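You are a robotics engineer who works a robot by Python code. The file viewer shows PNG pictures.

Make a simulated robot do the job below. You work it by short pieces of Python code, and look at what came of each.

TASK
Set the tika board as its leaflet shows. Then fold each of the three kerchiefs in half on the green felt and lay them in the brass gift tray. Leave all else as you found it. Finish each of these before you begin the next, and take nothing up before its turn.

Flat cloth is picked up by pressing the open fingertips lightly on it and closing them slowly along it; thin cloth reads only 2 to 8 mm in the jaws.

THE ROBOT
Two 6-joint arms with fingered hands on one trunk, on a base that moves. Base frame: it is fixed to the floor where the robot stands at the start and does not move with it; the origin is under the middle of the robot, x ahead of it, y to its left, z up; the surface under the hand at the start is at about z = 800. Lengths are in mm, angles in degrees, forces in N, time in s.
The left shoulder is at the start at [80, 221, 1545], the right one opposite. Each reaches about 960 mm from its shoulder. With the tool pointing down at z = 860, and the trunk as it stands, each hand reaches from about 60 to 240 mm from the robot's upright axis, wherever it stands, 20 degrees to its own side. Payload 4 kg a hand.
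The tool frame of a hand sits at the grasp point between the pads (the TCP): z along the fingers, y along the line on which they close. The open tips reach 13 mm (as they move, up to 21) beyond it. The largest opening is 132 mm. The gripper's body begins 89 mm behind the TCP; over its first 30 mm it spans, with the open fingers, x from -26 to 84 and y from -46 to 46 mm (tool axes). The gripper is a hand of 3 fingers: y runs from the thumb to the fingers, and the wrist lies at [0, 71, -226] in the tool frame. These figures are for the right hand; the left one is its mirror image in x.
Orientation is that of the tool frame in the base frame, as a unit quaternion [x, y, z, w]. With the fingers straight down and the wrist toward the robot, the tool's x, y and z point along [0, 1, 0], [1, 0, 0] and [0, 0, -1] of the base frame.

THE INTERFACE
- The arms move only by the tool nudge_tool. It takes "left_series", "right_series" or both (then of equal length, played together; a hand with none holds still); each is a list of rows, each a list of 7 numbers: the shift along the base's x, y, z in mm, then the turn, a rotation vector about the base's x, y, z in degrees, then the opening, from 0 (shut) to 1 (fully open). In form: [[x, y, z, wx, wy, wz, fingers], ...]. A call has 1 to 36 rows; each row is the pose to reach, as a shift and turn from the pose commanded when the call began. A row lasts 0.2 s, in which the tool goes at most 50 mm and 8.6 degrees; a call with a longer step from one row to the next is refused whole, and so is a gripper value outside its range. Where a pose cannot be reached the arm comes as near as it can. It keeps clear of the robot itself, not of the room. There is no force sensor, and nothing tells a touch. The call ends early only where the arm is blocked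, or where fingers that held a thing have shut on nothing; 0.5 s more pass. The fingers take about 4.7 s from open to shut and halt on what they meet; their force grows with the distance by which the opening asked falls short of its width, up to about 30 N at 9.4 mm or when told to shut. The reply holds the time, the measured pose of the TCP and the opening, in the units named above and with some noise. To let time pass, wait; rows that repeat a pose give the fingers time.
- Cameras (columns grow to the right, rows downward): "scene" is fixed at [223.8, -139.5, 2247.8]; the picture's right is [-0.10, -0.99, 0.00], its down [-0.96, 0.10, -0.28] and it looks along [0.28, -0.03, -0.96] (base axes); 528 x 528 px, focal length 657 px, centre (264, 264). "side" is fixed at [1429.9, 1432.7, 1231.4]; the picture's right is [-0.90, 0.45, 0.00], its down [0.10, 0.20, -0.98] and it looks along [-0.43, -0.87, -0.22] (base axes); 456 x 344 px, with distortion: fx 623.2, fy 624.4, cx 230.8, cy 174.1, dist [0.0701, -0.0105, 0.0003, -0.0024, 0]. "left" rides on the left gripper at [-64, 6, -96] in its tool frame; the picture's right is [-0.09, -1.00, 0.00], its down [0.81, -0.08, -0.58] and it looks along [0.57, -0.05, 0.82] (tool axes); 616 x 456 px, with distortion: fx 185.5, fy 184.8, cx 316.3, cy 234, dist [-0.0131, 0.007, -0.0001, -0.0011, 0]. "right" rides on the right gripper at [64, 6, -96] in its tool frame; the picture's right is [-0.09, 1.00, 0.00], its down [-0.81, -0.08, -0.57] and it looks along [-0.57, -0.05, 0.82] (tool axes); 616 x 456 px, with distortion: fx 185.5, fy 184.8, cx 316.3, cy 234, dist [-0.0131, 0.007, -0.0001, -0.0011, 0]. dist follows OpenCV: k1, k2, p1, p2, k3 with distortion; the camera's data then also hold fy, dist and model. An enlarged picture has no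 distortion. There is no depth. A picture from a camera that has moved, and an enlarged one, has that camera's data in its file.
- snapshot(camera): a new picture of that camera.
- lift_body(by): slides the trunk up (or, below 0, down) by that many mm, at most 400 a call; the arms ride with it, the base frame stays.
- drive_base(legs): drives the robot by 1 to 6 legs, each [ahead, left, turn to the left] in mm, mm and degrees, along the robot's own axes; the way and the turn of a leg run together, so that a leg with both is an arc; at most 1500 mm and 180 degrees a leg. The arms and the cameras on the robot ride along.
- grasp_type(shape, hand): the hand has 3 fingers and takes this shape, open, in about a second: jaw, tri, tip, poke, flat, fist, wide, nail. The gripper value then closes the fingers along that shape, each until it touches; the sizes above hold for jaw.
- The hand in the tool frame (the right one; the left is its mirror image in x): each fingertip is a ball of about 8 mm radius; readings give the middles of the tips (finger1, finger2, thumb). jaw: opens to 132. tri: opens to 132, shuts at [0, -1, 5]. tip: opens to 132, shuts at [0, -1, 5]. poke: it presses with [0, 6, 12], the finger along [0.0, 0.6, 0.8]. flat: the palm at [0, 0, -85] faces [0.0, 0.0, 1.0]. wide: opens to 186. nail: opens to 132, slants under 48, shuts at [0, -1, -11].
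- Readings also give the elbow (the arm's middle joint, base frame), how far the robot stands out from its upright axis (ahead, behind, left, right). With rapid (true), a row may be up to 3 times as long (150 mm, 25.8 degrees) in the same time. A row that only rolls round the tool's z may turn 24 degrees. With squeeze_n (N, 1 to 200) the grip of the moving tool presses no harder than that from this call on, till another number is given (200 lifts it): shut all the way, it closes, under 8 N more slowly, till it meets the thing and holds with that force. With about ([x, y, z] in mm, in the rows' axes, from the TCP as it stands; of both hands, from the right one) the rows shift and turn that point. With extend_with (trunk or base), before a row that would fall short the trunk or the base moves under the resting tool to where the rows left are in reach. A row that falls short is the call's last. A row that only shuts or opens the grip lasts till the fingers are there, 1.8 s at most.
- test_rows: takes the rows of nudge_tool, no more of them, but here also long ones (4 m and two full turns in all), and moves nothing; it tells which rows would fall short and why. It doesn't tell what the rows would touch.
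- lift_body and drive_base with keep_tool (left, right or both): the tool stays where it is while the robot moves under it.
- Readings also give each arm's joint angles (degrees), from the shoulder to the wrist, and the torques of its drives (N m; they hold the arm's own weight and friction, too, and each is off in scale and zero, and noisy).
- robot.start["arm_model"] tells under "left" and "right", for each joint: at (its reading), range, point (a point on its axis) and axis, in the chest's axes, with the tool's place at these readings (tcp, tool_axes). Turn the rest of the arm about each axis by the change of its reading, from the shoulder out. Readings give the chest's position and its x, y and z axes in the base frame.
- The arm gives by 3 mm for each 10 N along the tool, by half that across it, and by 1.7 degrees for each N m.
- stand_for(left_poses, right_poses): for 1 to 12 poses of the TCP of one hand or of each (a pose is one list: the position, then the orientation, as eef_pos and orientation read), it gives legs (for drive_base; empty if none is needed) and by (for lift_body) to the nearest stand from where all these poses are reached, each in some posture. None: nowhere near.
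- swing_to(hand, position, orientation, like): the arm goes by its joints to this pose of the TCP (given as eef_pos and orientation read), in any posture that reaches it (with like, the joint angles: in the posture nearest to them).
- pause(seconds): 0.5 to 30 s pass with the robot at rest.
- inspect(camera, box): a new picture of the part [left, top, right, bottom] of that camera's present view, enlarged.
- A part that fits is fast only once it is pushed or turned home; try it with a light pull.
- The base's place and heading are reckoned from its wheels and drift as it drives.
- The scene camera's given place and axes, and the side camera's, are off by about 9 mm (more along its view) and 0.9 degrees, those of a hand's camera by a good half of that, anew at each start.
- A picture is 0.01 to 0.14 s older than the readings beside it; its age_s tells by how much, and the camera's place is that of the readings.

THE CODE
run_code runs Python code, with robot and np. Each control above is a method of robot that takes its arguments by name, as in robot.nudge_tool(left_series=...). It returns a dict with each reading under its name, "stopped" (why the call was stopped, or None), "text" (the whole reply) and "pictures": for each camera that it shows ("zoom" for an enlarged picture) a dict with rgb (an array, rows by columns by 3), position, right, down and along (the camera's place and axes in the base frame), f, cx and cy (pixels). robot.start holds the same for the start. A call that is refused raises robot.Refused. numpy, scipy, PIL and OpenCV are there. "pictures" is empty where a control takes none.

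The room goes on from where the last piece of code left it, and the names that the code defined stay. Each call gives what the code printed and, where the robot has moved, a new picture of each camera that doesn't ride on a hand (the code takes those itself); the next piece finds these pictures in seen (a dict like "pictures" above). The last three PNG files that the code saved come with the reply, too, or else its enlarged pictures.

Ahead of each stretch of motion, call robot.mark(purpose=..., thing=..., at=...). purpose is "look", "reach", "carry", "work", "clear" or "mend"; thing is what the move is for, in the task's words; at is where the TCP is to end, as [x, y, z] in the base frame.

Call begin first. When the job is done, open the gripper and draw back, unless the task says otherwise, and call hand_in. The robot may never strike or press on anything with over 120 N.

Request:
begin()

```text
The code runs in /workdir/runs/start0.
time_s: 0.0
left_eef_pos: [601.0, 220.6, 908.0]
left_orientation: [0.707, 0.707, -0.001, -0.001]
left_gripper_width: 131.9
left_shape: jaw
left_fingertips: [[-11.3, 73.7, 5.4], [12.7, 74.5, 4.8], [0.8, -75.1, 5.1]]
left_joint angles: [0.0, 43.3, 0.0, 24.9, 0.0, -108.1, 0.0]
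left_joint torques: [0.54, 19.34, -1.58, 6.59, -0.04, -0.52, 0.25]
left_elbow: [365.0, 221.0, 1298.0]
right_eef_pos: [560.7, -350.7, 908.4]
right_orientation: [0.707, 0.707, -0.001, -0.001]
right_gripper_width: 131.9
right_shape: jaw
right_fingertips: [[12.3, 74.0, 4.4], [-12.3, 73.4, 5.3], [0.1, -75.3, 3.2]]
right_joint angles: [13.3, 33.7, 0.0, 42.6, -9.4, -115.1, -14.3]
right_joint torques: [0.58, 18.28, -0.51, 7.42, -0.24, -0.48, 0.09]
right_elbow: [313.0, -276.0, 1254.0]
trunk travel left (down, up): [-798.0, 42.0]
robot x, y, heading: [-0.3, -0.8, -0.1]
stands out: [730.0, 290.0, 290.0, 400.0]
chest position: [5.4, -0.6, 1545.2]
chest axes: [[1.0, 0.0, -0.0035], [0.0, 1.0, 0.0004], [0.0035, -0.0004, 1.0]]
at 0 s; pictures: scene, side
```

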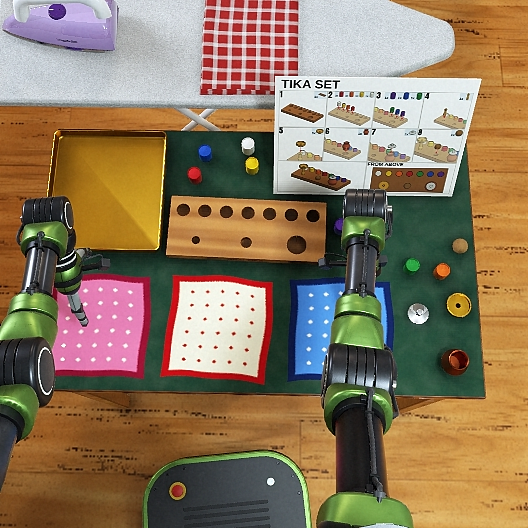

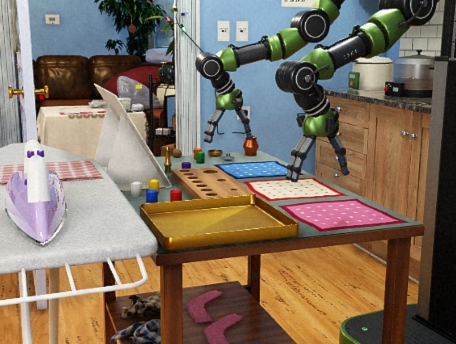

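```python
from PIL import Image
import cv2
def save(p,name,scale=1):
    im=Image.fromarray(p['rgb'].astype(np.uint8))
    if scale!=1: im=im.resize((int(im.width*scale),int(im.height*scale)),Image.LANCZOS)
    im.save(name)
r=robot.inspect(camera='scene',box=[270,70,475,205])
print(r['pictures']['zoom']['rgb'].shape, {k:v for k,v in r['pictures']['zoom'].items() if k!='rgb'})
save(r['pictures']['zoom'],'a.png')
r=robot.inspect(camera='scene',box=[274,86,372,170]); save(r['pictures']['zoom'],'b.png')
r=robot.inspect(camera='scene',box=[368,86,472,170]); save(r['pictures']['zoom'],'c.png')
print(robot.start.keys())
print(robot.start['arm_model'])
```

```text
(528, 528, 3) {'position': array([ 223.8, -139.5, 2247.8]), 'right': array([-0.1008, -0.9949,  0.    ]), 'down': array([-0.956 ,  0.0969, -0.277 ]), 'along': array([ 0.2756, -0.0279, -0.9609]), 'f': 1691.1, 'cx': -15.5, 'cy': 589.8, 'age_s': 0.101}
dict_keys(['stopped', 'text', 'time_s', 'left_eef_pos', 'left_orientation', 'left_gripper_width', 'left_shape', 'left_fingertips', 'left_joint angles', 'left_joint torques', 'left_elbow', 'right_eef_pos', 'right_orientation', 'right_gripper_width', 'right_shape', 'right_fingertips', 'right_joint angles', 'right_joint torques', 'right_elbow', 'trunk travel left (down, up)', 'robot x, y, heading', 'stands out', 'chest position', 'chest axes', 'pictures', 'arm_model'])
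{'left': {'at': [0.01, 43.26, 0.0, 24.92, 0.0, -108.05, 0.0], 'range': [[-107.0, 107.0], [-66.0, 124.0], [0.0, 0.0], [2.0, 147.0], [-164.0, 164.0], [-115.0, 115.0], [-172.0, 172.0]], 'point': [[74.2, 221.4, 103.9], [74.6, 221.4, 0.3], [152.0, 221.4, -81.3], [360.1, 221.3, -245.7], [447.9, 221.3, -321.3], [664.1, 221.3, -407.0], [619.4, 221.3, -460.9]], 'axis': [[-0.0035, 0.0004, 1.0], [0.0002, -1.0, 0.0004], [0.0, 0.0, 0.0], [0.0002, -1.0, 0.0004], [-0.9297, 0.0, 0.3683], [0.0002, -1.0, 0.0004], [0.6383, 0.0004, 0.7698]], 'slides': [False, False, False, False, False, False, False], 'tcp': [594.7, 221.2, -633.0], 'tool_axes': [[-0.0002, 1.0, -0.0004], [1.0, 0.0002, 0.0058], [0.0058, -0.0004, -1.0]]}, 'right': {'at': [13.31, 33.7, 0.0, 42.58, -9.37, -115.09, -14.28], 'range': [[-107.0, 107.0], [-66.0, 124.0], [0.0, 0.0], [2.0, 147.0], [-164.0, 164.0], [-115.0, 115.0], [-172.0, 172.0]], 'point': [[74.2, -220.2, 104.1], [74.6, -220.3, 0.5], [135.7, -234.7, -92.9], [308.8, -275.5, -289.6], [403.7, -298.0, -352.1], [623.8, -350.0, -406.5], [579.1, -350.0, -460.4]], 'axis': [[0.0035, -0.0004, -1.0], [-0.2302, -0.9731, -0.0005], [0.0, 0.0, 0.0], [-0.2302, -0.9731, -0.0005], [0.9462, -0.2237, -0.2339], [-0.1901, -0.969, 0.1579], [-0.6384, -0.0002, -0.7697]], 'slides': [False, False, False, False, False, False, False], 'tcp': [554.3, -350.1, -632.5], 'tool_axes': [[0.0003, 1.0, -0.0005], [1.0, -0.0003, 0.0057], [0.0057, -0.0005, -1.0]]}}
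at 0 s; pictures: a.png, b.png, c.png
```

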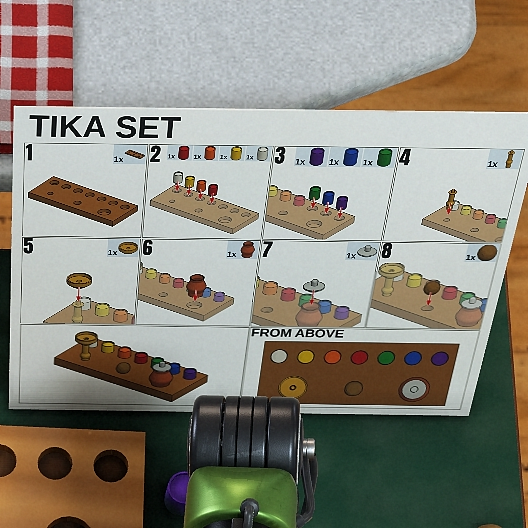

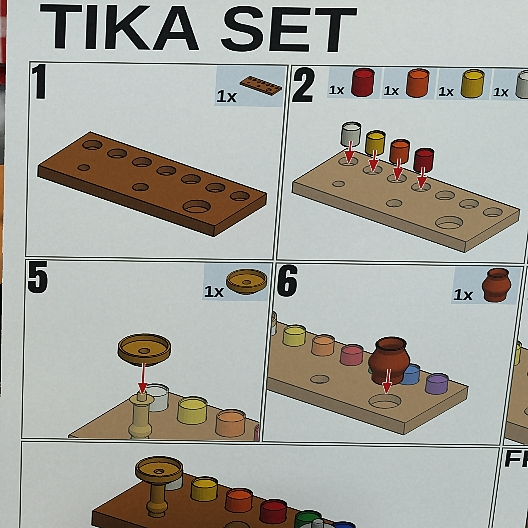

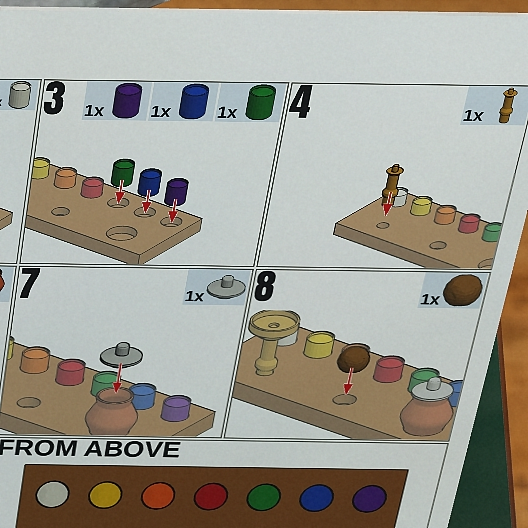

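```python
def zoom(cam,box,name=None):
    r=robot.inspect(camera=cam,box=box); p=r['pictures']['zoom']
    if name: save(p,name)
    return p
zoom('scene',[274,130,374,200],'a.png')
zoom('scene',[385,225,495,385],'b.png')
zoom('scene',[160,125,350,275],'c.png')
```

```text
at 0 s; pictures: a.png, b.png, c.png
```

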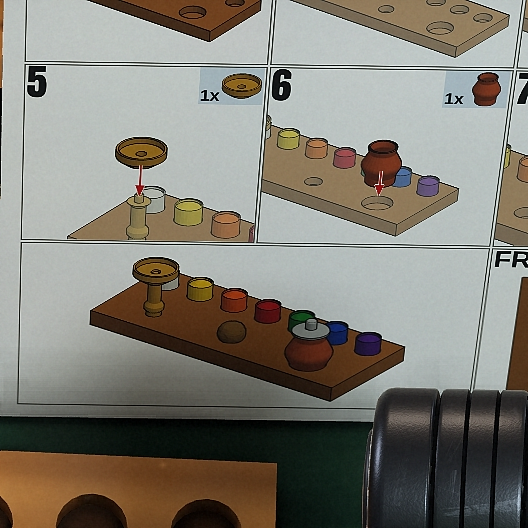

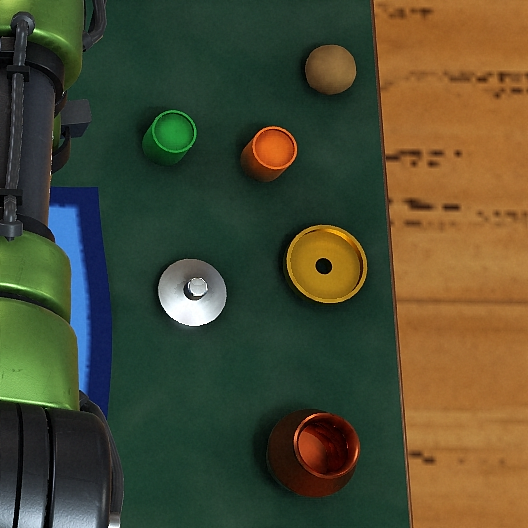

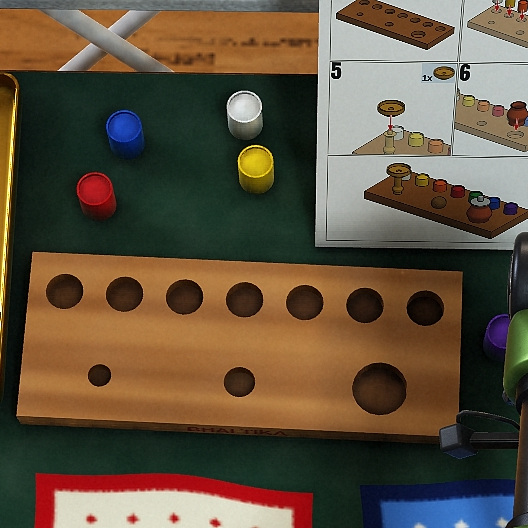

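```python
zoom('side',[110,120,290,220],'a.png')
pl=robot.snapshot(camera='left')['pictures']; print(pl.keys())
pl=pl['left']; save(pl,'b.png',1.5)
pr=robot.snapshot(camera='right')['pictures']['right']; save(pr,'c.png',1.5)
for p in (pl,pr): print({k:v for k,v in p.items() if k!='rgb'})
for p in robot.start['pictures'].values(): print({k:v for k,v in p.items() if k!='rgb'})
```

```text
dict_keys(['left'])
{'position': array([ 606.9,  157. , 1003.6]), 'right': array([-0.9958, -0.092 ,  0.    ]), 'down': array([-0.0752,  0.8143,  0.5755]), 'along': array([-0.053 ,  0.573 , -0.8178]), 'f': 185.5, 'cx': 316.3, 'cy': 234.0, 'fy': 184.8, 'dist': array([-0.0131,  0.007 , -0.0001, -0.0011,  0.    ]), 'model': 'radial', 'age_s': 0.047}
{'position': array([ 566.1, -286.5, 1005.1]), 'right': array([ 9.956e-01, -9.400e-02, -2.000e-04]), 'down': array([-0.0768, -0.8147,  0.5748]), 'along': array([-0.0543, -0.5722, -0.8183]), 'f': 185.5, 'cx': 316.3, 'cy': 234.0, 'fy': 184.8, 'dist': array([-0.0131,  0.007 , -0.0001, -0.0011,  0.    ]), 'model': 'radial', 'age_s': 0.033}
{'position': array([ 223.8, -139.5, 2247.8]), 'right': array([-0.1008, -0.9949,  0.    ]), 'down': array([-0.956 ,  0.0969, -0.277 ]), 'along': array([ 0.2756, -0.0279, -0.9609]), 'f': 656.6, 'cx': 264.0, 'cy': 264.0, 'age_s': 0.101}
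{'position': array([ 566.1, -286.5, 1005.1]), 'right': array([ 9.956e-01, -9.400e-02, -2.000e-04]), 'down': array([-0.0768, -0.8147,  0.5748]), 'along': array([-0.0543, -0.5722, -0.8183]), 'f': 185.5, 'cx': 316.3, 'cy': 234.0, 'fy': 184.8, 'dist': array([-0.0131,  0.007 , -0.0001, -0.0011,  0.    ]), 'model': 'radial', 'age_s': 0.033}
{'position': array([ 606.9,  157. , 1003.6]), 'right': array([-0.9958, -0.092 ,  0.    ]), 'down': array([-0.0752,  0.8143,  0.5755]), 'along': array([-0.053 ,  0.573 , -0.8178]), 'f': 185.5, 'cx': 316.3, 'cy': 234.0, 'fy': 184.8, 'dist': array([-0.0131,  0.007 , -0.0001, -0.0011,  0.    ]), 'model': 'radial', 'age_s': 0.047}
{'position': array([1429.9, 1432.7, 1231.4]), 'right': array([-0.8951,  0.4458,  0.    ]), 'down': array([ 0.0973,  0.1954, -0.9759]), 'along': array([-0.435 , -0.8735, -0.2183]), 'f': 623.2, 'cx': 230.8, 'cy': 174.1, 'fy': 624.4, 'dist': array([ 0.0701, -0.0105,  0.0003, -0.0024,  0.    ]), 'model': 'radial', 'age_s': 0.077}
at 0 s; pictures: a.png, b.png, c.png
```

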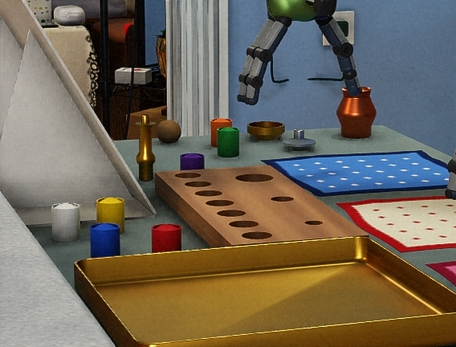

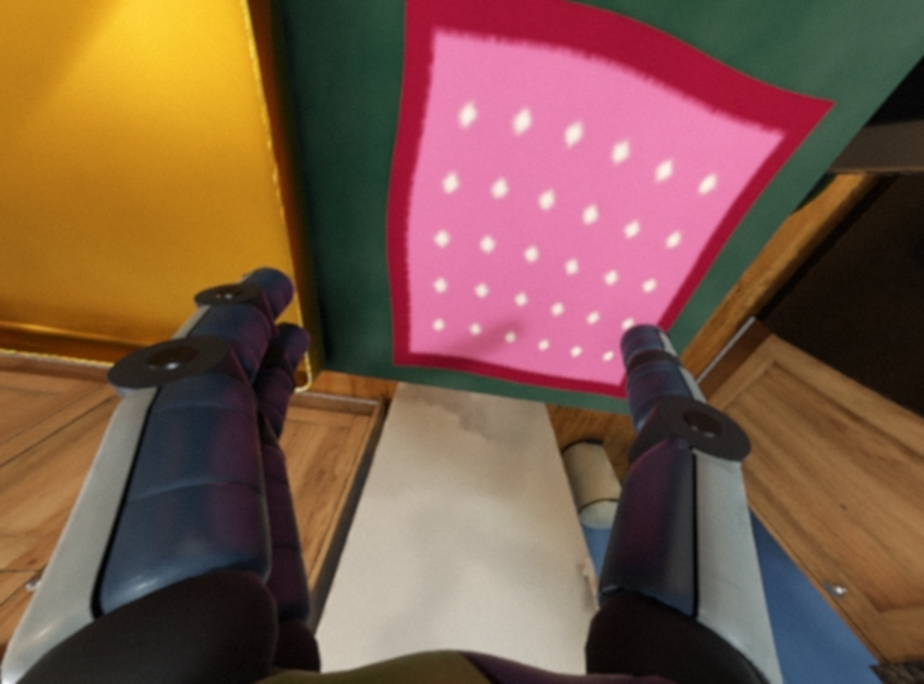

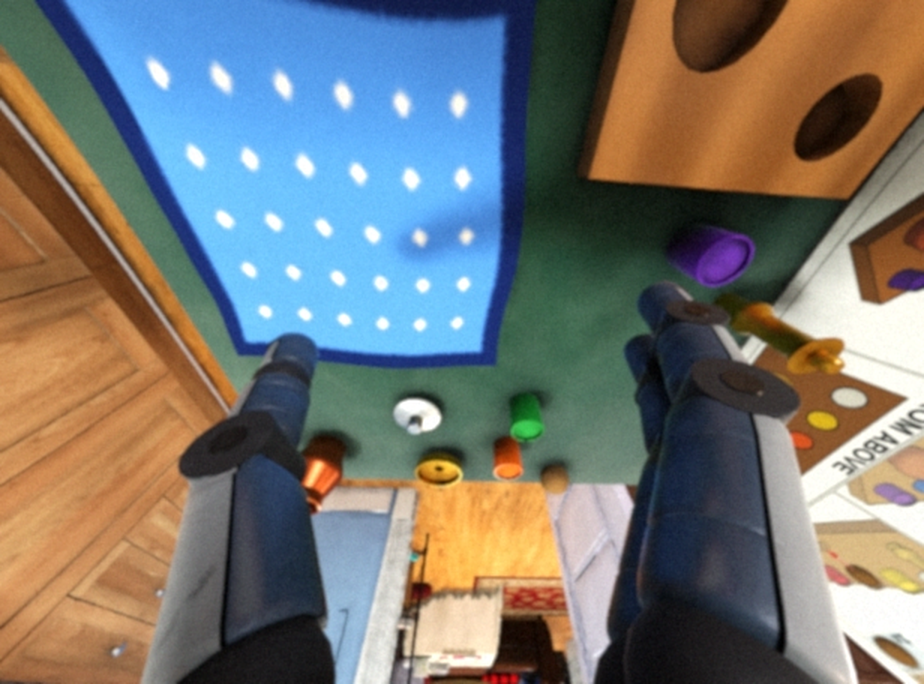

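```python
from scipy.spatial.transform import Rotation as Rot
import pickle
np.set_printoptions(precision=2,suppress=True,linewidth=160)
def Rm(p): return np.array([p['right'],p['down'],p['along']],float).T
def ray(p,u,v):
    if 'dist' in p and p.get('dist') is not None:
        K=np.array([[p['f'],0,p['cx']],[0,p.get('fy',p['f']),p['cy']],[0,0,1]])
        x=cv2.undistortPoints(np.array([[[u,v]]],float),K,np.array(p['dist']))[0,0]
    else: x=np.array([(u-p['cx'])/p['f'],(v-p['cy'])/p['f']])
    d=Rm(p)@np.array([x[0],x[1],1]); return np.array(p['position'],float),d/np.linalg.norm(d)
def onz(p,u,v,z):
    o,d=ray(p,u,v); return o+d*(z-o[2])/d[2]
def proj(p,X):
    X=np.atleast_2d(X).astype(float); c=(X-np.array(p['position']))@Rm(p)
    if 'dist' in p and p.get('dist') is not None:
        K=np.array([[p['f'],0,p['cx']],[0,p.get('fy',p['f']),p['cy']],[0,0,1]])
        return cv2.projectPoints(c,np.zeros(3),np.zeros(3),K,np.array(p['dist']))[0][:,0]
    return np.c_[p['cx']+p['f']*c[:,0]/c[:,2],p['cy']+p['f']*c[:,1]/c[:,2]]
def tri(rays):
    A=np.zeros((3,3));b=np.zeros(3)
    for o,d in rays:
        M=np.eye(3)-np.outer(d,d);A+=M;b+=M@o
    X=np.linalg.solve(A,b); return X,[np.linalg.norm((np.eye(3)-np.outer(d,d))@(X-o)) for o,d in rays]
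S0=robot.start['pictures']['scene']
for n,(u,v,z) in dict(blue=(205,151,830),red=(195,173,830),white=(248,143,830),yellow=(252,163,830),h1=(183,210,825),h7=(313,216,825),s1=(196,240,825),s2=(246,242,825),s3=(296,245,825),green=(413,264,830),orange=(442,270,830),nut=(460,245,815),dish=(459,305,815),lid=(418,313,805),pot=(457,361,850),
  leafL=(273,193,800),leafR=(452,197,800),leafTL=(276,76,1000),trayA=(50,130,820),trayB=(166,131,820),trayC=(160,249,820),tblA=(484,396,800),tblB=(468,135,800),tblC=(60,391,800)).items(): print(n,onz(S0,u,v,z))
Z={}
Z['s_board_l']=zoom('scene',[160,185,248,273],'a.png')
Z['s_board_r']=zoom('scene',[260,185,348,273],'b.png')
Z['s_pots']=zoom('scene',[180,115,268,203],'c.png')
```

```text
blue [921.16 -69.91 830.  ]
red [867.28 -42.34 830.  ]
white [ 931.61 -173.02  830.  ]
yellow [ 879.2  -177.52  830.  ]
h1 [779.89  -7.76 825.  ]
h7 [ 735.   -304.72  825.  ]
s1 [704.14 -32.36 825.  ]
s2 [ 687.88 -145.29  825.  ]
s3 [ 669.28 -257.74  825.  ]
green [ 596.69 -513.79  830.  ]
orange [ 576.31 -576.17  830.  ]
nut [ 634.56 -632.23  815.  ]
dish [ 496.19 -604.29  815.  ]
lid [ 489.28 -512.87  805.  ]
pot [ 369.94 -566.48  850.  ]
leafL [ 811.03 -220.39  800.  ]
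leafR [ 758.27 -640.38  800.  ]
leafTL [ 998.71 -244.   1000.  ]
trayA [1018.8   297.16  820.  ]
trayB [988.03  19.83 820.  ]
trayC [692.58  51.16 820.  ]
tblA [ 294.49 -626.24  800.  ]
tblB [ 913.94 -708.16  800.  ]
tblC [397.92 288.57 800.  ]
at 0 s; pictures: a.png, b.png, c.png
```

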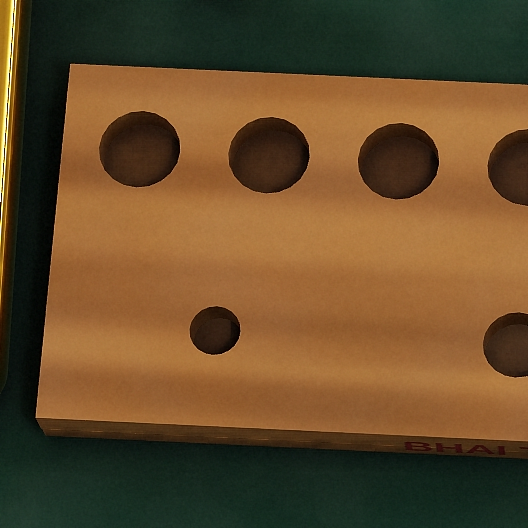

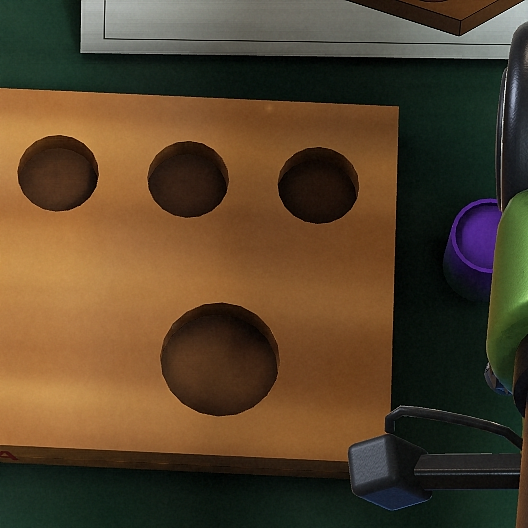

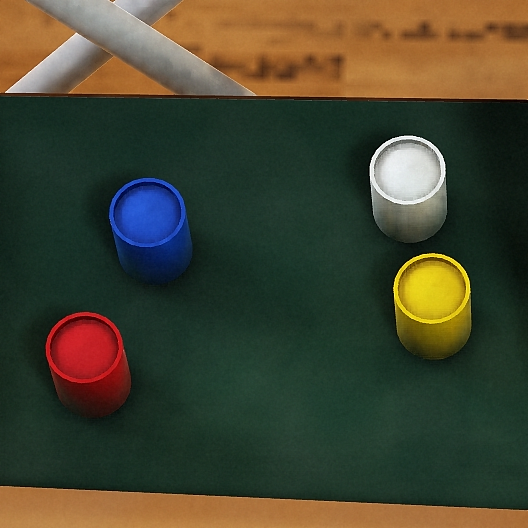

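```python
Z['side_board']=zoom('side',[165,160,255,228],'a.png')
Z['side_right']=zoom('side',[180,130,270,198],'b.png')
Z['side_pots']=zoom('side',[120,150,200,210],'c.png')
```

```text
at 0 s; pictures: a.png, b.png, c.png
```

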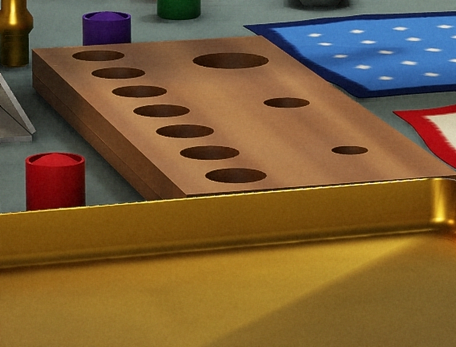

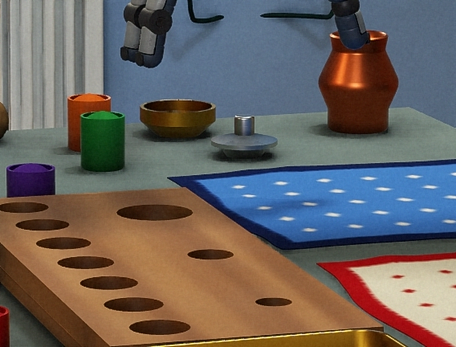

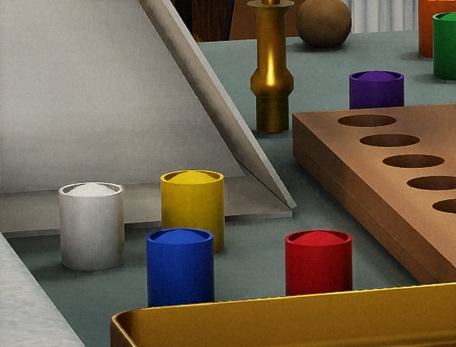

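```python
Z['r_board']=zoom('right',[370,0,616,182],'a.png')
Z['r_stem']=zoom('right',[430,135,590,255],'b.png')
Z['r_parts']=zoom('right',[190,225,390,373],'c.png')
for k in ['r_board','r_stem','r_parts']: print({a:v for a,v in Z[k].items() if a!='rgb'})
```

```text
{'position': array([ 566.1, -286.5, 1005.1]), 'right': array([ 1.  , -0.09, -0.  ]), 'down': array([-0.08, -0.81,  0.57]), 'along': array([-0.05, -0.57, -0.82]), 'f': 459.7, 'cx': -126.8, 'cy': 583.3, 'age_s': 0.033}
{'position': array([ 566.1, -286.5, 1005.1]), 'right': array([ 1.  , -0.09, -0.  ]), 'down': array([-0.08, -0.81,  0.57]), 'along': array([-0.05, -0.57, -0.82]), 'f': 696.1, 'cx': -420.5, 'cy': 375.4, 'age_s': 0.033}
{'position': array([ 566.1, -286.5, 1005.1]), 'right': array([ 1.  , -0.09, -0.  ]), 'down': array([-0.08, -0.81,  0.57]), 'along': array([-0.05, -0.57, -0.82]), 'f': 565.0, 'cx': 387.5, 'cy': 27.4, 'age_s': 0.033}
at 0 s; pictures: a.png, b.png, c.png
```

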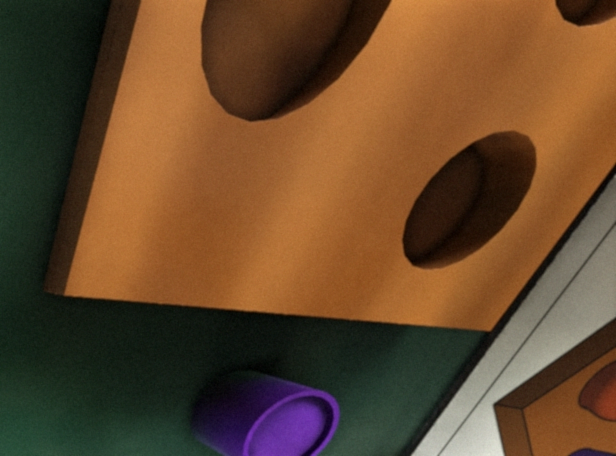

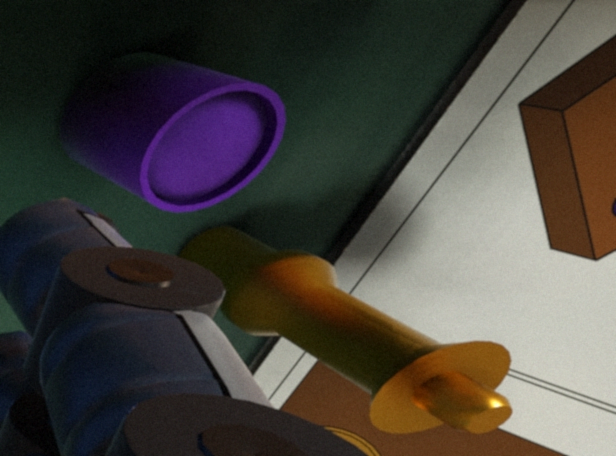

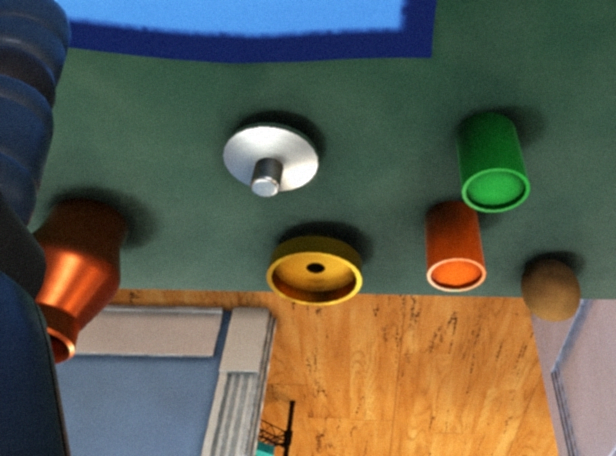

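```python
Z['s_pink']=zoom('scene',[45,268,160,383],'a.png')
Z['s_cream']=zoom('scene',[158,270,278,390],'b.png')
Z['s_blue']=zoom('scene',[282,270,402,390],'c.png')
Z['s_parts1']=zoom('scene',[395,232,483,320])
Z['s_parts2']=zoom('scene',[395,292,483,380])
Z['s_board_m']=zoom('scene',[205,185,293,273])
Z['s_tray']=zoom('scene',[40,120,175,255])
```

```text
at 0 s; pictures: a.png, b.png, c.png
```

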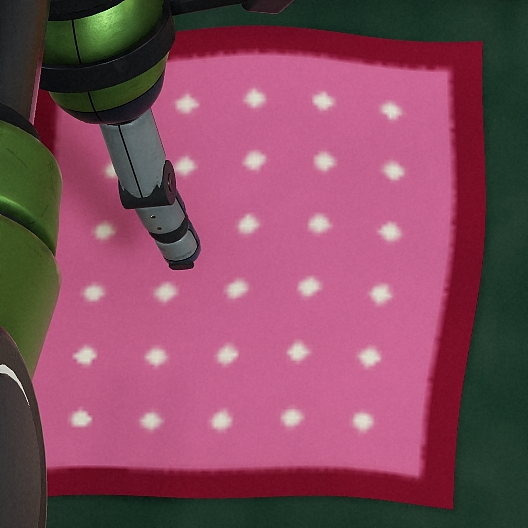

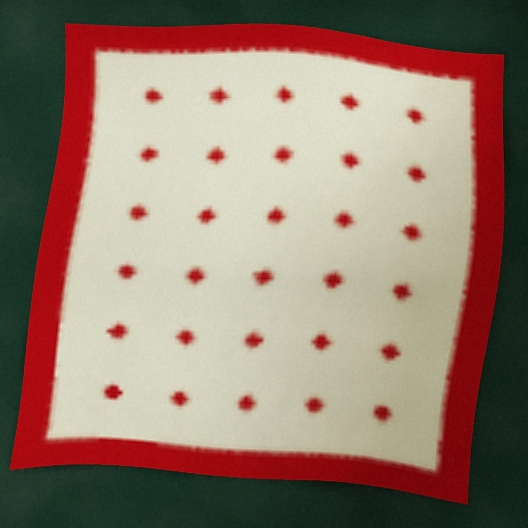

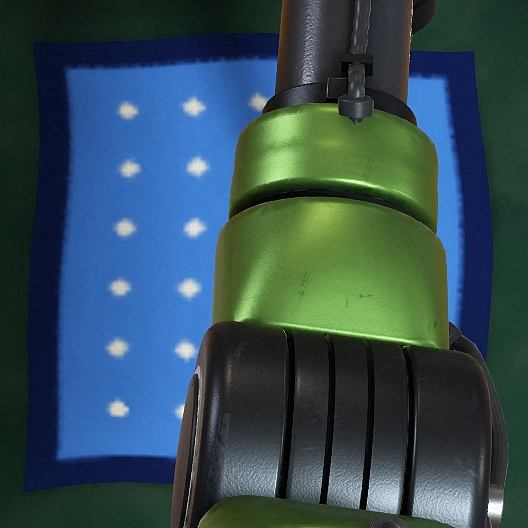

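```python
Z['side_pink']=zoom('side',[275,170,405,268],'a.png')
Z['side_blue']=zoom('side',[210,130,345,232],'b.png')
Z['side_tray']=zoom('side',[130,150,305,282],'c.png')
Z['l_pink']=zoom('left',[230,0,600,274])
Z['r_blue']=zoom('right',[20,0,370,259])
```

```text
at 0 s; pictures: a.png, b.png, c.png
```

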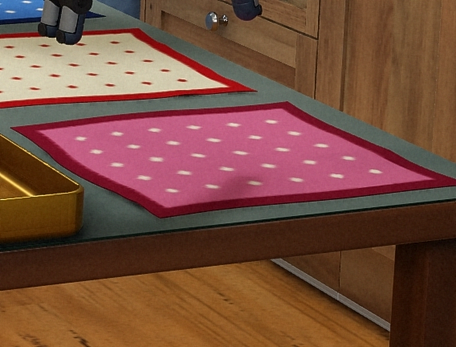

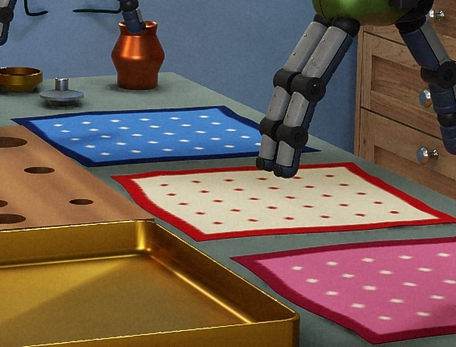

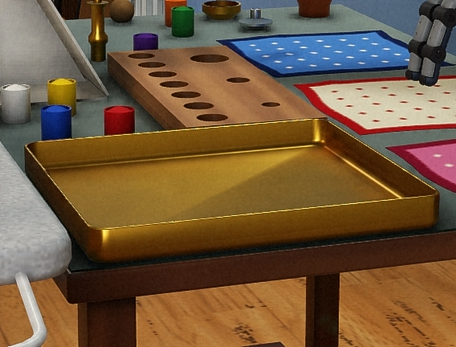

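```python
from scipy import ndimage as ndi
def dots(p,kind,poly,sig=1.0,bg=15,th=0.45):
    im=p['rgb'].astype(float)
    ch={'pink':im[...,1],'blue':im[...,0],'cream':255-im[...,1]}[kind]
    ch=ndi.gaussian_filter(ch,sig)
    m=np.zeros(ch.shape,np.uint8); cv2.fillPoly(m,[np.array(poly,np.int32)],1)
    d=(ch-ndi.grey_opening(ch,size=(bg,bg)))*m
    lab,n=ndi.label(d>th*np.percentile(d[m>0],99.7)); out=[]
    for i in range(1,n+1):
        w=(lab==i)
        if w.sum()<4: continue
        yy,xx=np.nonzero(w); ww=d[yy,xx]; out.append(((xx*ww).sum()/ww.sum(),(yy*ww).sum()/ww.sum(),w.sum()))
    return np.array(out)
Z['side_pink']=zoom('side',[285,190,405,281])
Z['side_blue']=zoom('side',[215,140,305,208])
Z['side_cream']=zoom('side',[245,150,345,225])
save(Z['side_pink'],'a.png',2);save(Z['side_blue'],'b.png',2);
im=np.hstack([Z['l_pink']['rgb'],Z['r_blue']['rgb']]);Image.fromarray(im).save('c.png')
print(Z['l_pink']['rgb'].shape,Z['side_pink']['rgb'].shape)
```

```text
(456, 616, 3) (347, 456, 3)
at 0 s; pictures: a.png, b.png, c.png
```

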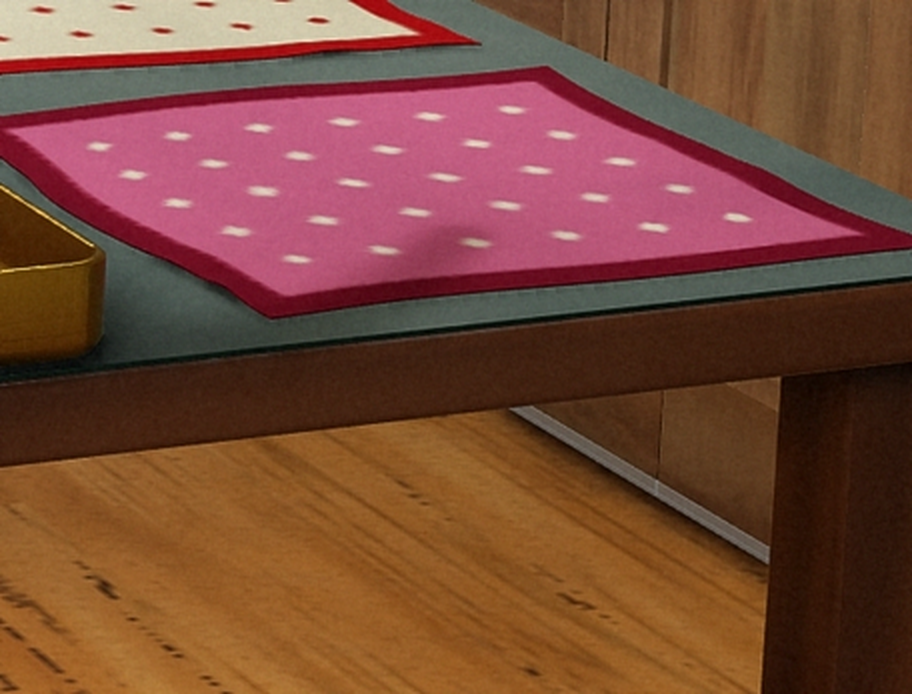

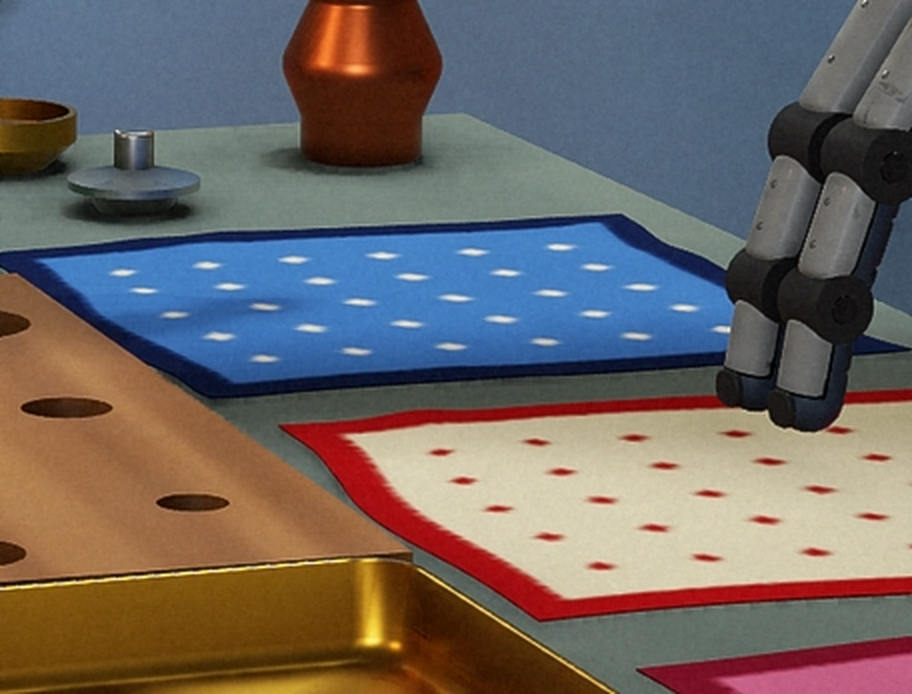

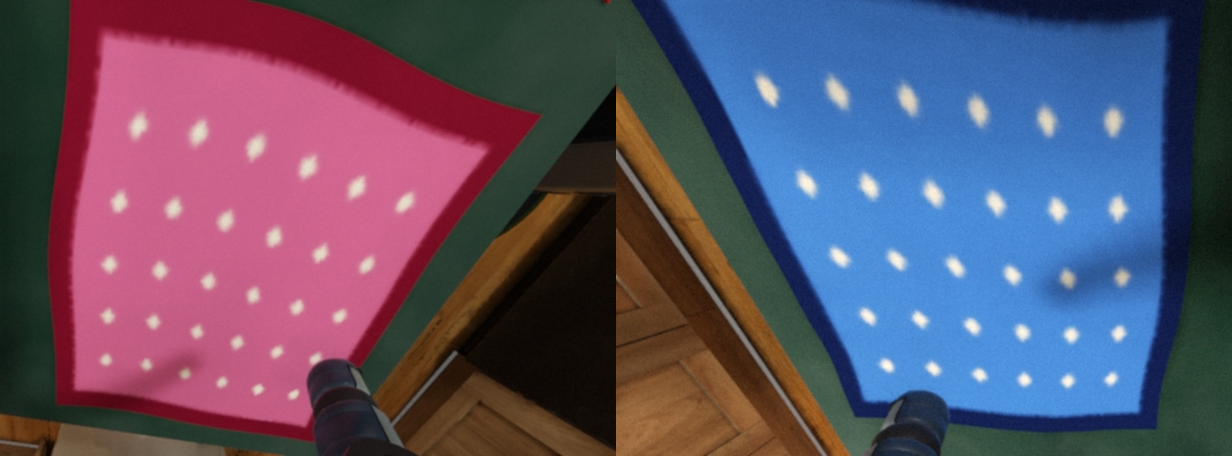

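```python
from scipy.optimize import least_squares
IM={}   # key -> (camera name, picture)
def reg(key,cam,p): IM[key]=(cam,p); return p
for k,p in Z.items(): reg(k,{'s':'scene','side':'side','l':'left','r':'right'}[k.split('_')[0]],p)
OBS=[] # (imgkey, landmark, u, v, sigma)
def chan(p,kind):
    im=p['rgb'].astype(float); return ndi.gaussian_filter({'pink':im[...,1],'blue':im[...,0],'cream':255-im[...,1]}[kind],0.8)
def refine_dot(ch,u,v,rx,ry):
    for it in range(4):
        x0,x1,y0,y1=int(max(0,u-rx)),int(min(ch.shape[1],u+rx+1)),int(max(0,v-ry)),int(min(ch.shape[0],v+ry+1))
        w=ch[y0:y1,x0:x1]; 
        if w.size==0: return None
        b=np.percentile(w,30); d=np.clip(w-b-0.4*(w.max()-b),0,None)
        yy,xx=np.mgrid[y0:y1,x0:x1]; u,v=(xx*d).sum()/d.sum(),(yy*d).sum()/d.sum()
    return u,v
def grid(key,kind,seeds,skip,rx,ry,only=None):
    H,_=cv2.findHomography(np.array(list(seeds.keys()),float),np.array(list(seeds.values()),float))
    ch=chan(IM[key][1],kind); out=[]
    for i in range(6):
        for j in range(5):
            if (i,j) in skip or (only and not only(i,j)): continue
            q=H@[i,j,1]; uv=refine_dot(ch,q[0]/q[2],q[1]/q[2],rx,ry)
            OBS.append((key,f'{kind}{i}{j}',uv[0],uv[1],0.6)); out.append(uv)
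    return out
h=lambda d:{k:(v[0]/2,v[1]/2) for k,v in d.items()}
grid('s_pink','pink',{(0,1):(186,103),(0,4):(391,110),(5,0):(80,419),(5,4):(363,421)},[(0,0),(1,0),(2,1),(1,1)],20,20)
grid('l_pink','pink',{(0,4):(138,126),(5,4):(405,202),(0,0):(106,360),(5,0):(293,394)},[(5,1),(5,0)],17,17)
grid('side_pink','pink',h({(0,0):(296,259),(5,0):(738,218),(0,4):(99,146),(5,4):(512,110)}),[],11,6)
grid('s_blue','blue',{(0,0):(127,110),(0,1):(193,106),(5,0):(118,409),(4,1):(185,350)},[(5,1),(4,1)],14,16,lambda i,j:j<2)
grid('r_blue','blue',{(0,0):(497,122),(5,0):(150,90),(0,4):(495,379),(5,4):(271,366)},[],19,22)
grid('side_blue','blue',h({(0,0):(263,358),(4,0):(636,336),(0,4):(122,272),(5,4):(562,247)}),[(5,0)],12,5)
grid('s_cream','cream',{(0,0):(153,96),(0,4):(415,116),(5,0):(113,392),(5,4):(382,413)},[],20,20)
grid('side_blue','cream',h({(0,0):(600,566),(0,4):(441,452),(2,0):(815,552),(3,4):(736,434)}),[],11,6,lambda i,j:i<3)
def draw(key,scale=1):
    im=cv2.resize(IM[key][1]['rgb'].copy(),None,fx=scale,fy=scale)
    for k,l,u,v,s in OBS:
        if k==key: cv2.circle(im,(int((u+.5)*scale),int((v+.5)*scale)),2,(0,0,0),-1)
    return im
def mosaic(ims,name,cols=2):
    H=max(i.shape[0] for i in ims);W=max(i.shape[1] for i in ims);rows=(len(ims)+cols-1)//cols
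    M=np.zeros((H*rows,W*cols,3),np.uint8)
    for n,i in enumerate(ims): M[(n//cols)*H:(n//cols)*H+i.shape[0],(n%cols)*W:(n%cols)*W+i.shape[1]]=i
    Image.fromarray(M).save(name)
mosaic([draw(k) for k in ['s_pink','l_pink','side_pink','s_blue','r_blue','side_blue']],'a.png',3)
```

```text
at 0 s; pictures: a.png
```

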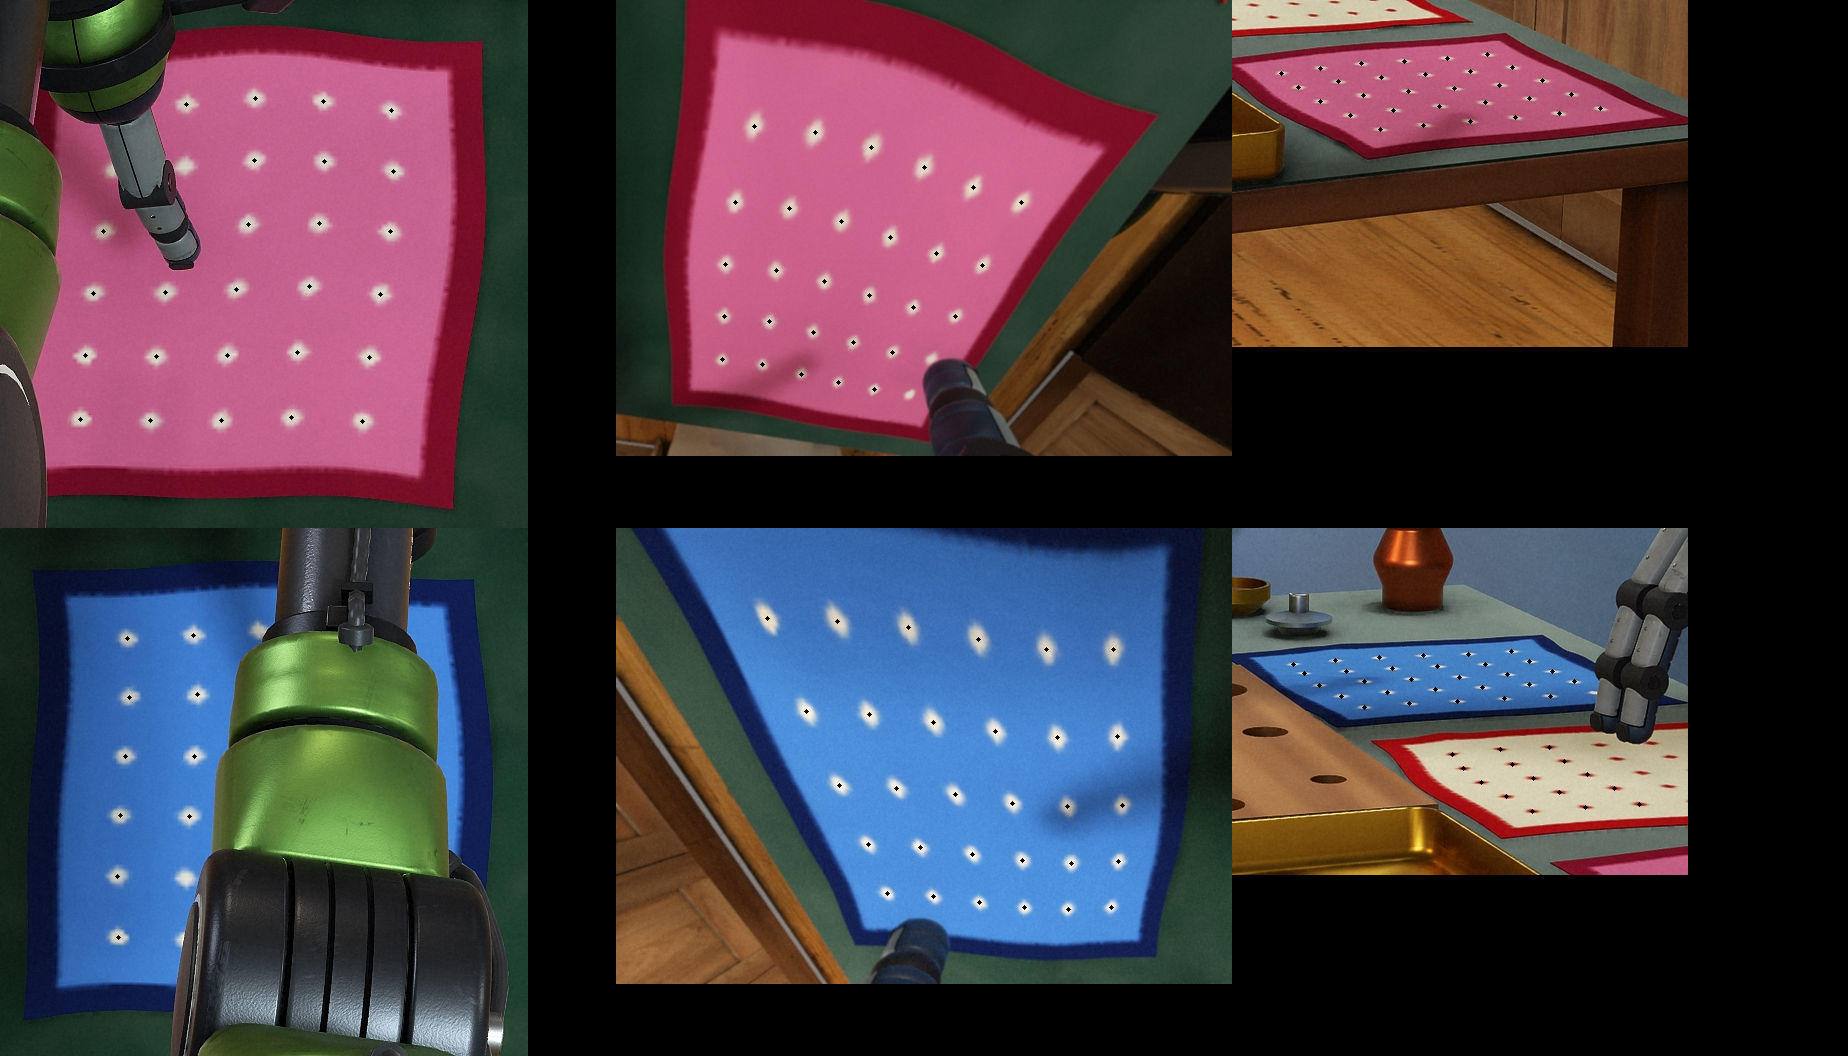

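```python
CIRC=[] # (imgkey, name, pts Nx2 (index coords))
def edge_along(p,P,N,k,sig=0.8,mode=None):
    im=ndi.gaussian_filter(p['rgb'].astype(float),(sig,sig,0))
    t=np.arange(-k,k+.01,0.25); out=[];st=[]
    for q,n in zip(P,N):
        xs=q[0]+t*n[0];ys=q[1]+t*n[1]
        if xs.min()<1 or ys.min()<1 or xs.max()>im.shape[1]-2 or ys.max()>im.shape[0]-2: continue
        prof=np.stack([ndi.map_coordinates(im[...,c],[ys,xs],order=1) for c in range(3)],1)
        g=np.gradient(prof,axis=0)
        g=np.linalg.norm(g,axis=1) if mode is None else np.clip(mode*g.sum(1),0,None)
        g=ndi.gaussian_filter1d(g,2)
        i=np.argmax(g)
        if i<1 or i>len(t)-2: continue
        dd=g[i-1]-2*g[i]+g[i+1]; o=0.5*(g[i-1]-g[i+1])/dd if dd<0 else 0
        out.append(q+n*(t[i]+o*.25)); st.append(g[i])
    return np.array(out).reshape(-1,2),np.array(st)
def ell_pts(e,n=72,arc=(0,360)):
    (u,v),(A,B),ang=e; a=np.radians(ang); th=np.radians(np.linspace(arc[0],arc[1],n,endpoint=False))
    R2=np.array([[np.cos(a),-np.sin(a)],[np.sin(a),np.cos(a)]])
    P=np.c_[A/2*np.cos(th),B/2*np.sin(th)]@R2.T+[u,v]; N=np.c_[B*np.cos(th),A*np.sin(th)]@R2.T
    return P,N/np.linalg.norm(N,axis=1)[:,None]
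def ell_d(e,Q):
    P,_=ell_pts(e,1440); return np.linalg.norm(Q[:,None]-P[None],axis=2).min(1)
def fit_ell(key,name,u,v,A,B,ang=0,k=4,mode=None,keep=None):
    p=IM[key][1]; e=((u,v),(A,B),ang)
    for kk in (k,max(2,k/2),2):
        P,N=ell_pts(e); Q,s=edge_along(p,P,N,kk,mode=mode)
        if keep: Q=np.array([q for q in Q if keep(*q)])
        for it in range(3):
            e=cv2.fitEllipse(Q.astype(np.float32)); d=ell_d(e,Q); Q=Q[d<max(0.6,2.2*np.sqrt((d**2).mean()))]
    CIRC[:]=[c for c in CIRC if not(c[0]==key and c[1]==name)]
    CIRC.append((key,name,Q)); return e
for a in [('s_board_l','h1',139,149,80,75),('s_board_l','h2',269,155,80,75),('s_board_l','h3',398,161,80,75),('s_board_l','hs',215,330,50,48),
 ('s_board_r','h5',58,173,80,75),('s_board_r','h6',188,179,80,75),('s_board_r','h7',318,185,80,75),('s_board_r','hp',220,359,118,113),
 ('s_board_m','h4',258,167,80,75),('s_board_m','hn',246,345,67,64),
 ('side_board','h1',236,175.5,62,15),('side_board','h2',210,152.5,60,14),('side_board','h3',185,131,58,14),('side_board','h4',161,110.5,57,13),('side_board','h5',139,91.5,55,12),('side_board','h6',118,73,53,11),('side_board','h7',98,55,52,10),
 ('side_board','hs',349,150,37,9),('side_board','hn',286,102.5,47,10),('side_board','hp',231,60.5,76,16),
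 ('r_board','h7',470,199,172,84,-46)]:
    e=fit_ell(*a,k=4 if a[0]!='r_board' else 8,mode=1); print(a[:2],np.round(e[0],1),np.round(e[1],1),len(CIRC[-1][2]))
for a in [('s_pots','blue',148,212.5,77,69),('s_pots','red',85,347,77,70),('s_pots','white',407.5,170,76,69),('s_pots','yellow',432,288,77,70)]:
    e=fit_ell(*a,k=2.5,mode=-1); print(a[:2],np.round(e[0],1),np.round(e[1],1),len(CIRC[-1][2]))
def drawc(key,scale=1):
    im=cv2.resize(IM[key][1]['rgb'].copy(),None,fx=scale,fy=scale,interpolation=cv2.INTER_CUBIC)
    for k,l,Q in CIRC:
        if k==key:
            for u,v in Q: cv2.circle(im,(int((u+.5)*scale),int((v+.5)*scale)),1,(0,255,255),-1)
    return im
mosaic([drawc(k) for k in ['s_board_l','s_board_m','side_board','r_board','s_pots','s_board_r']],'a.png',3)
mosaic([drawc(k,1.5) for k in ['s_parts1','s_parts2']],'b.png',2)
```

```text
('s_board_l', 'h1') [139.2 148.7] [75.3 81.1] 72
('s_board_l', 'h2') [268.5 154.7] [75.6 81. ] 72
('s_board_l', 'h3') [398.  160.7] [75.8 80.9] 72
('s_board_l', 'hs') [214.5 330. ] [47.8 50.7] 72
('s_board_r', 'h5') [ 57.6 172.8] [76.1 80.9] 72
('s_board_r', 'h6') [187.6 178.9] [76.2 81. ] 72
('s_board_r', 'h7') [317.9 184.9] [76.2 81.1] 72
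('s_board_r', 'hp') [219.5 359. ] [113.1 118.8] 71
('s_board_m', 'h4') [257.7 166.8] [76.  80.9] 72
('s_board_m', 'hn') [246.6 344.4] [64.6 67.9] 72
('side_board', 'h1') [235.5 175.2] [15.1 61. ] 72
('side_board', 'h2') [209.3 152.4] [14.2 59.4] 72
('side_board', 'h3') [184.6 130.8] [13.4 57.6] 72
('side_board', 'h4') [161.1 110.4] [12.7 56.1] 72
('side_board', 'h5') [139.   91.1] [11.9 54.8] 72
('side_board', 'h6') [117.9  72.7] [11.5 53.3] 72
('side_board', 'h7') [97.9 55.3] [10.8 52.1] 72
('side_board', 'hs') [349.4 149.8] [ 8.6 36.2] 72
('side_board', 'hn') [286.2 102.3] [10.2 45.7] 72
('side_board', 'hp') [230.3  60.3] [16.  75.7] 72
('r_board', 'h7') [469.1 199.7] [ 85.9 172. ] 72
('s_pots', 'blue') [146.8 212.1] [69.1 76.5] 71
('s_pots', 'red') [ 83.7 347.1] [70.7 77.4] 70
('s_pots', 'white') [407.1 169.6] [68.9 76.2] 70
('s_pots', 'yellow') [431.4 288. ] [70.4 77. ] 70
at 0 s; pictures: a.png, b.png
```

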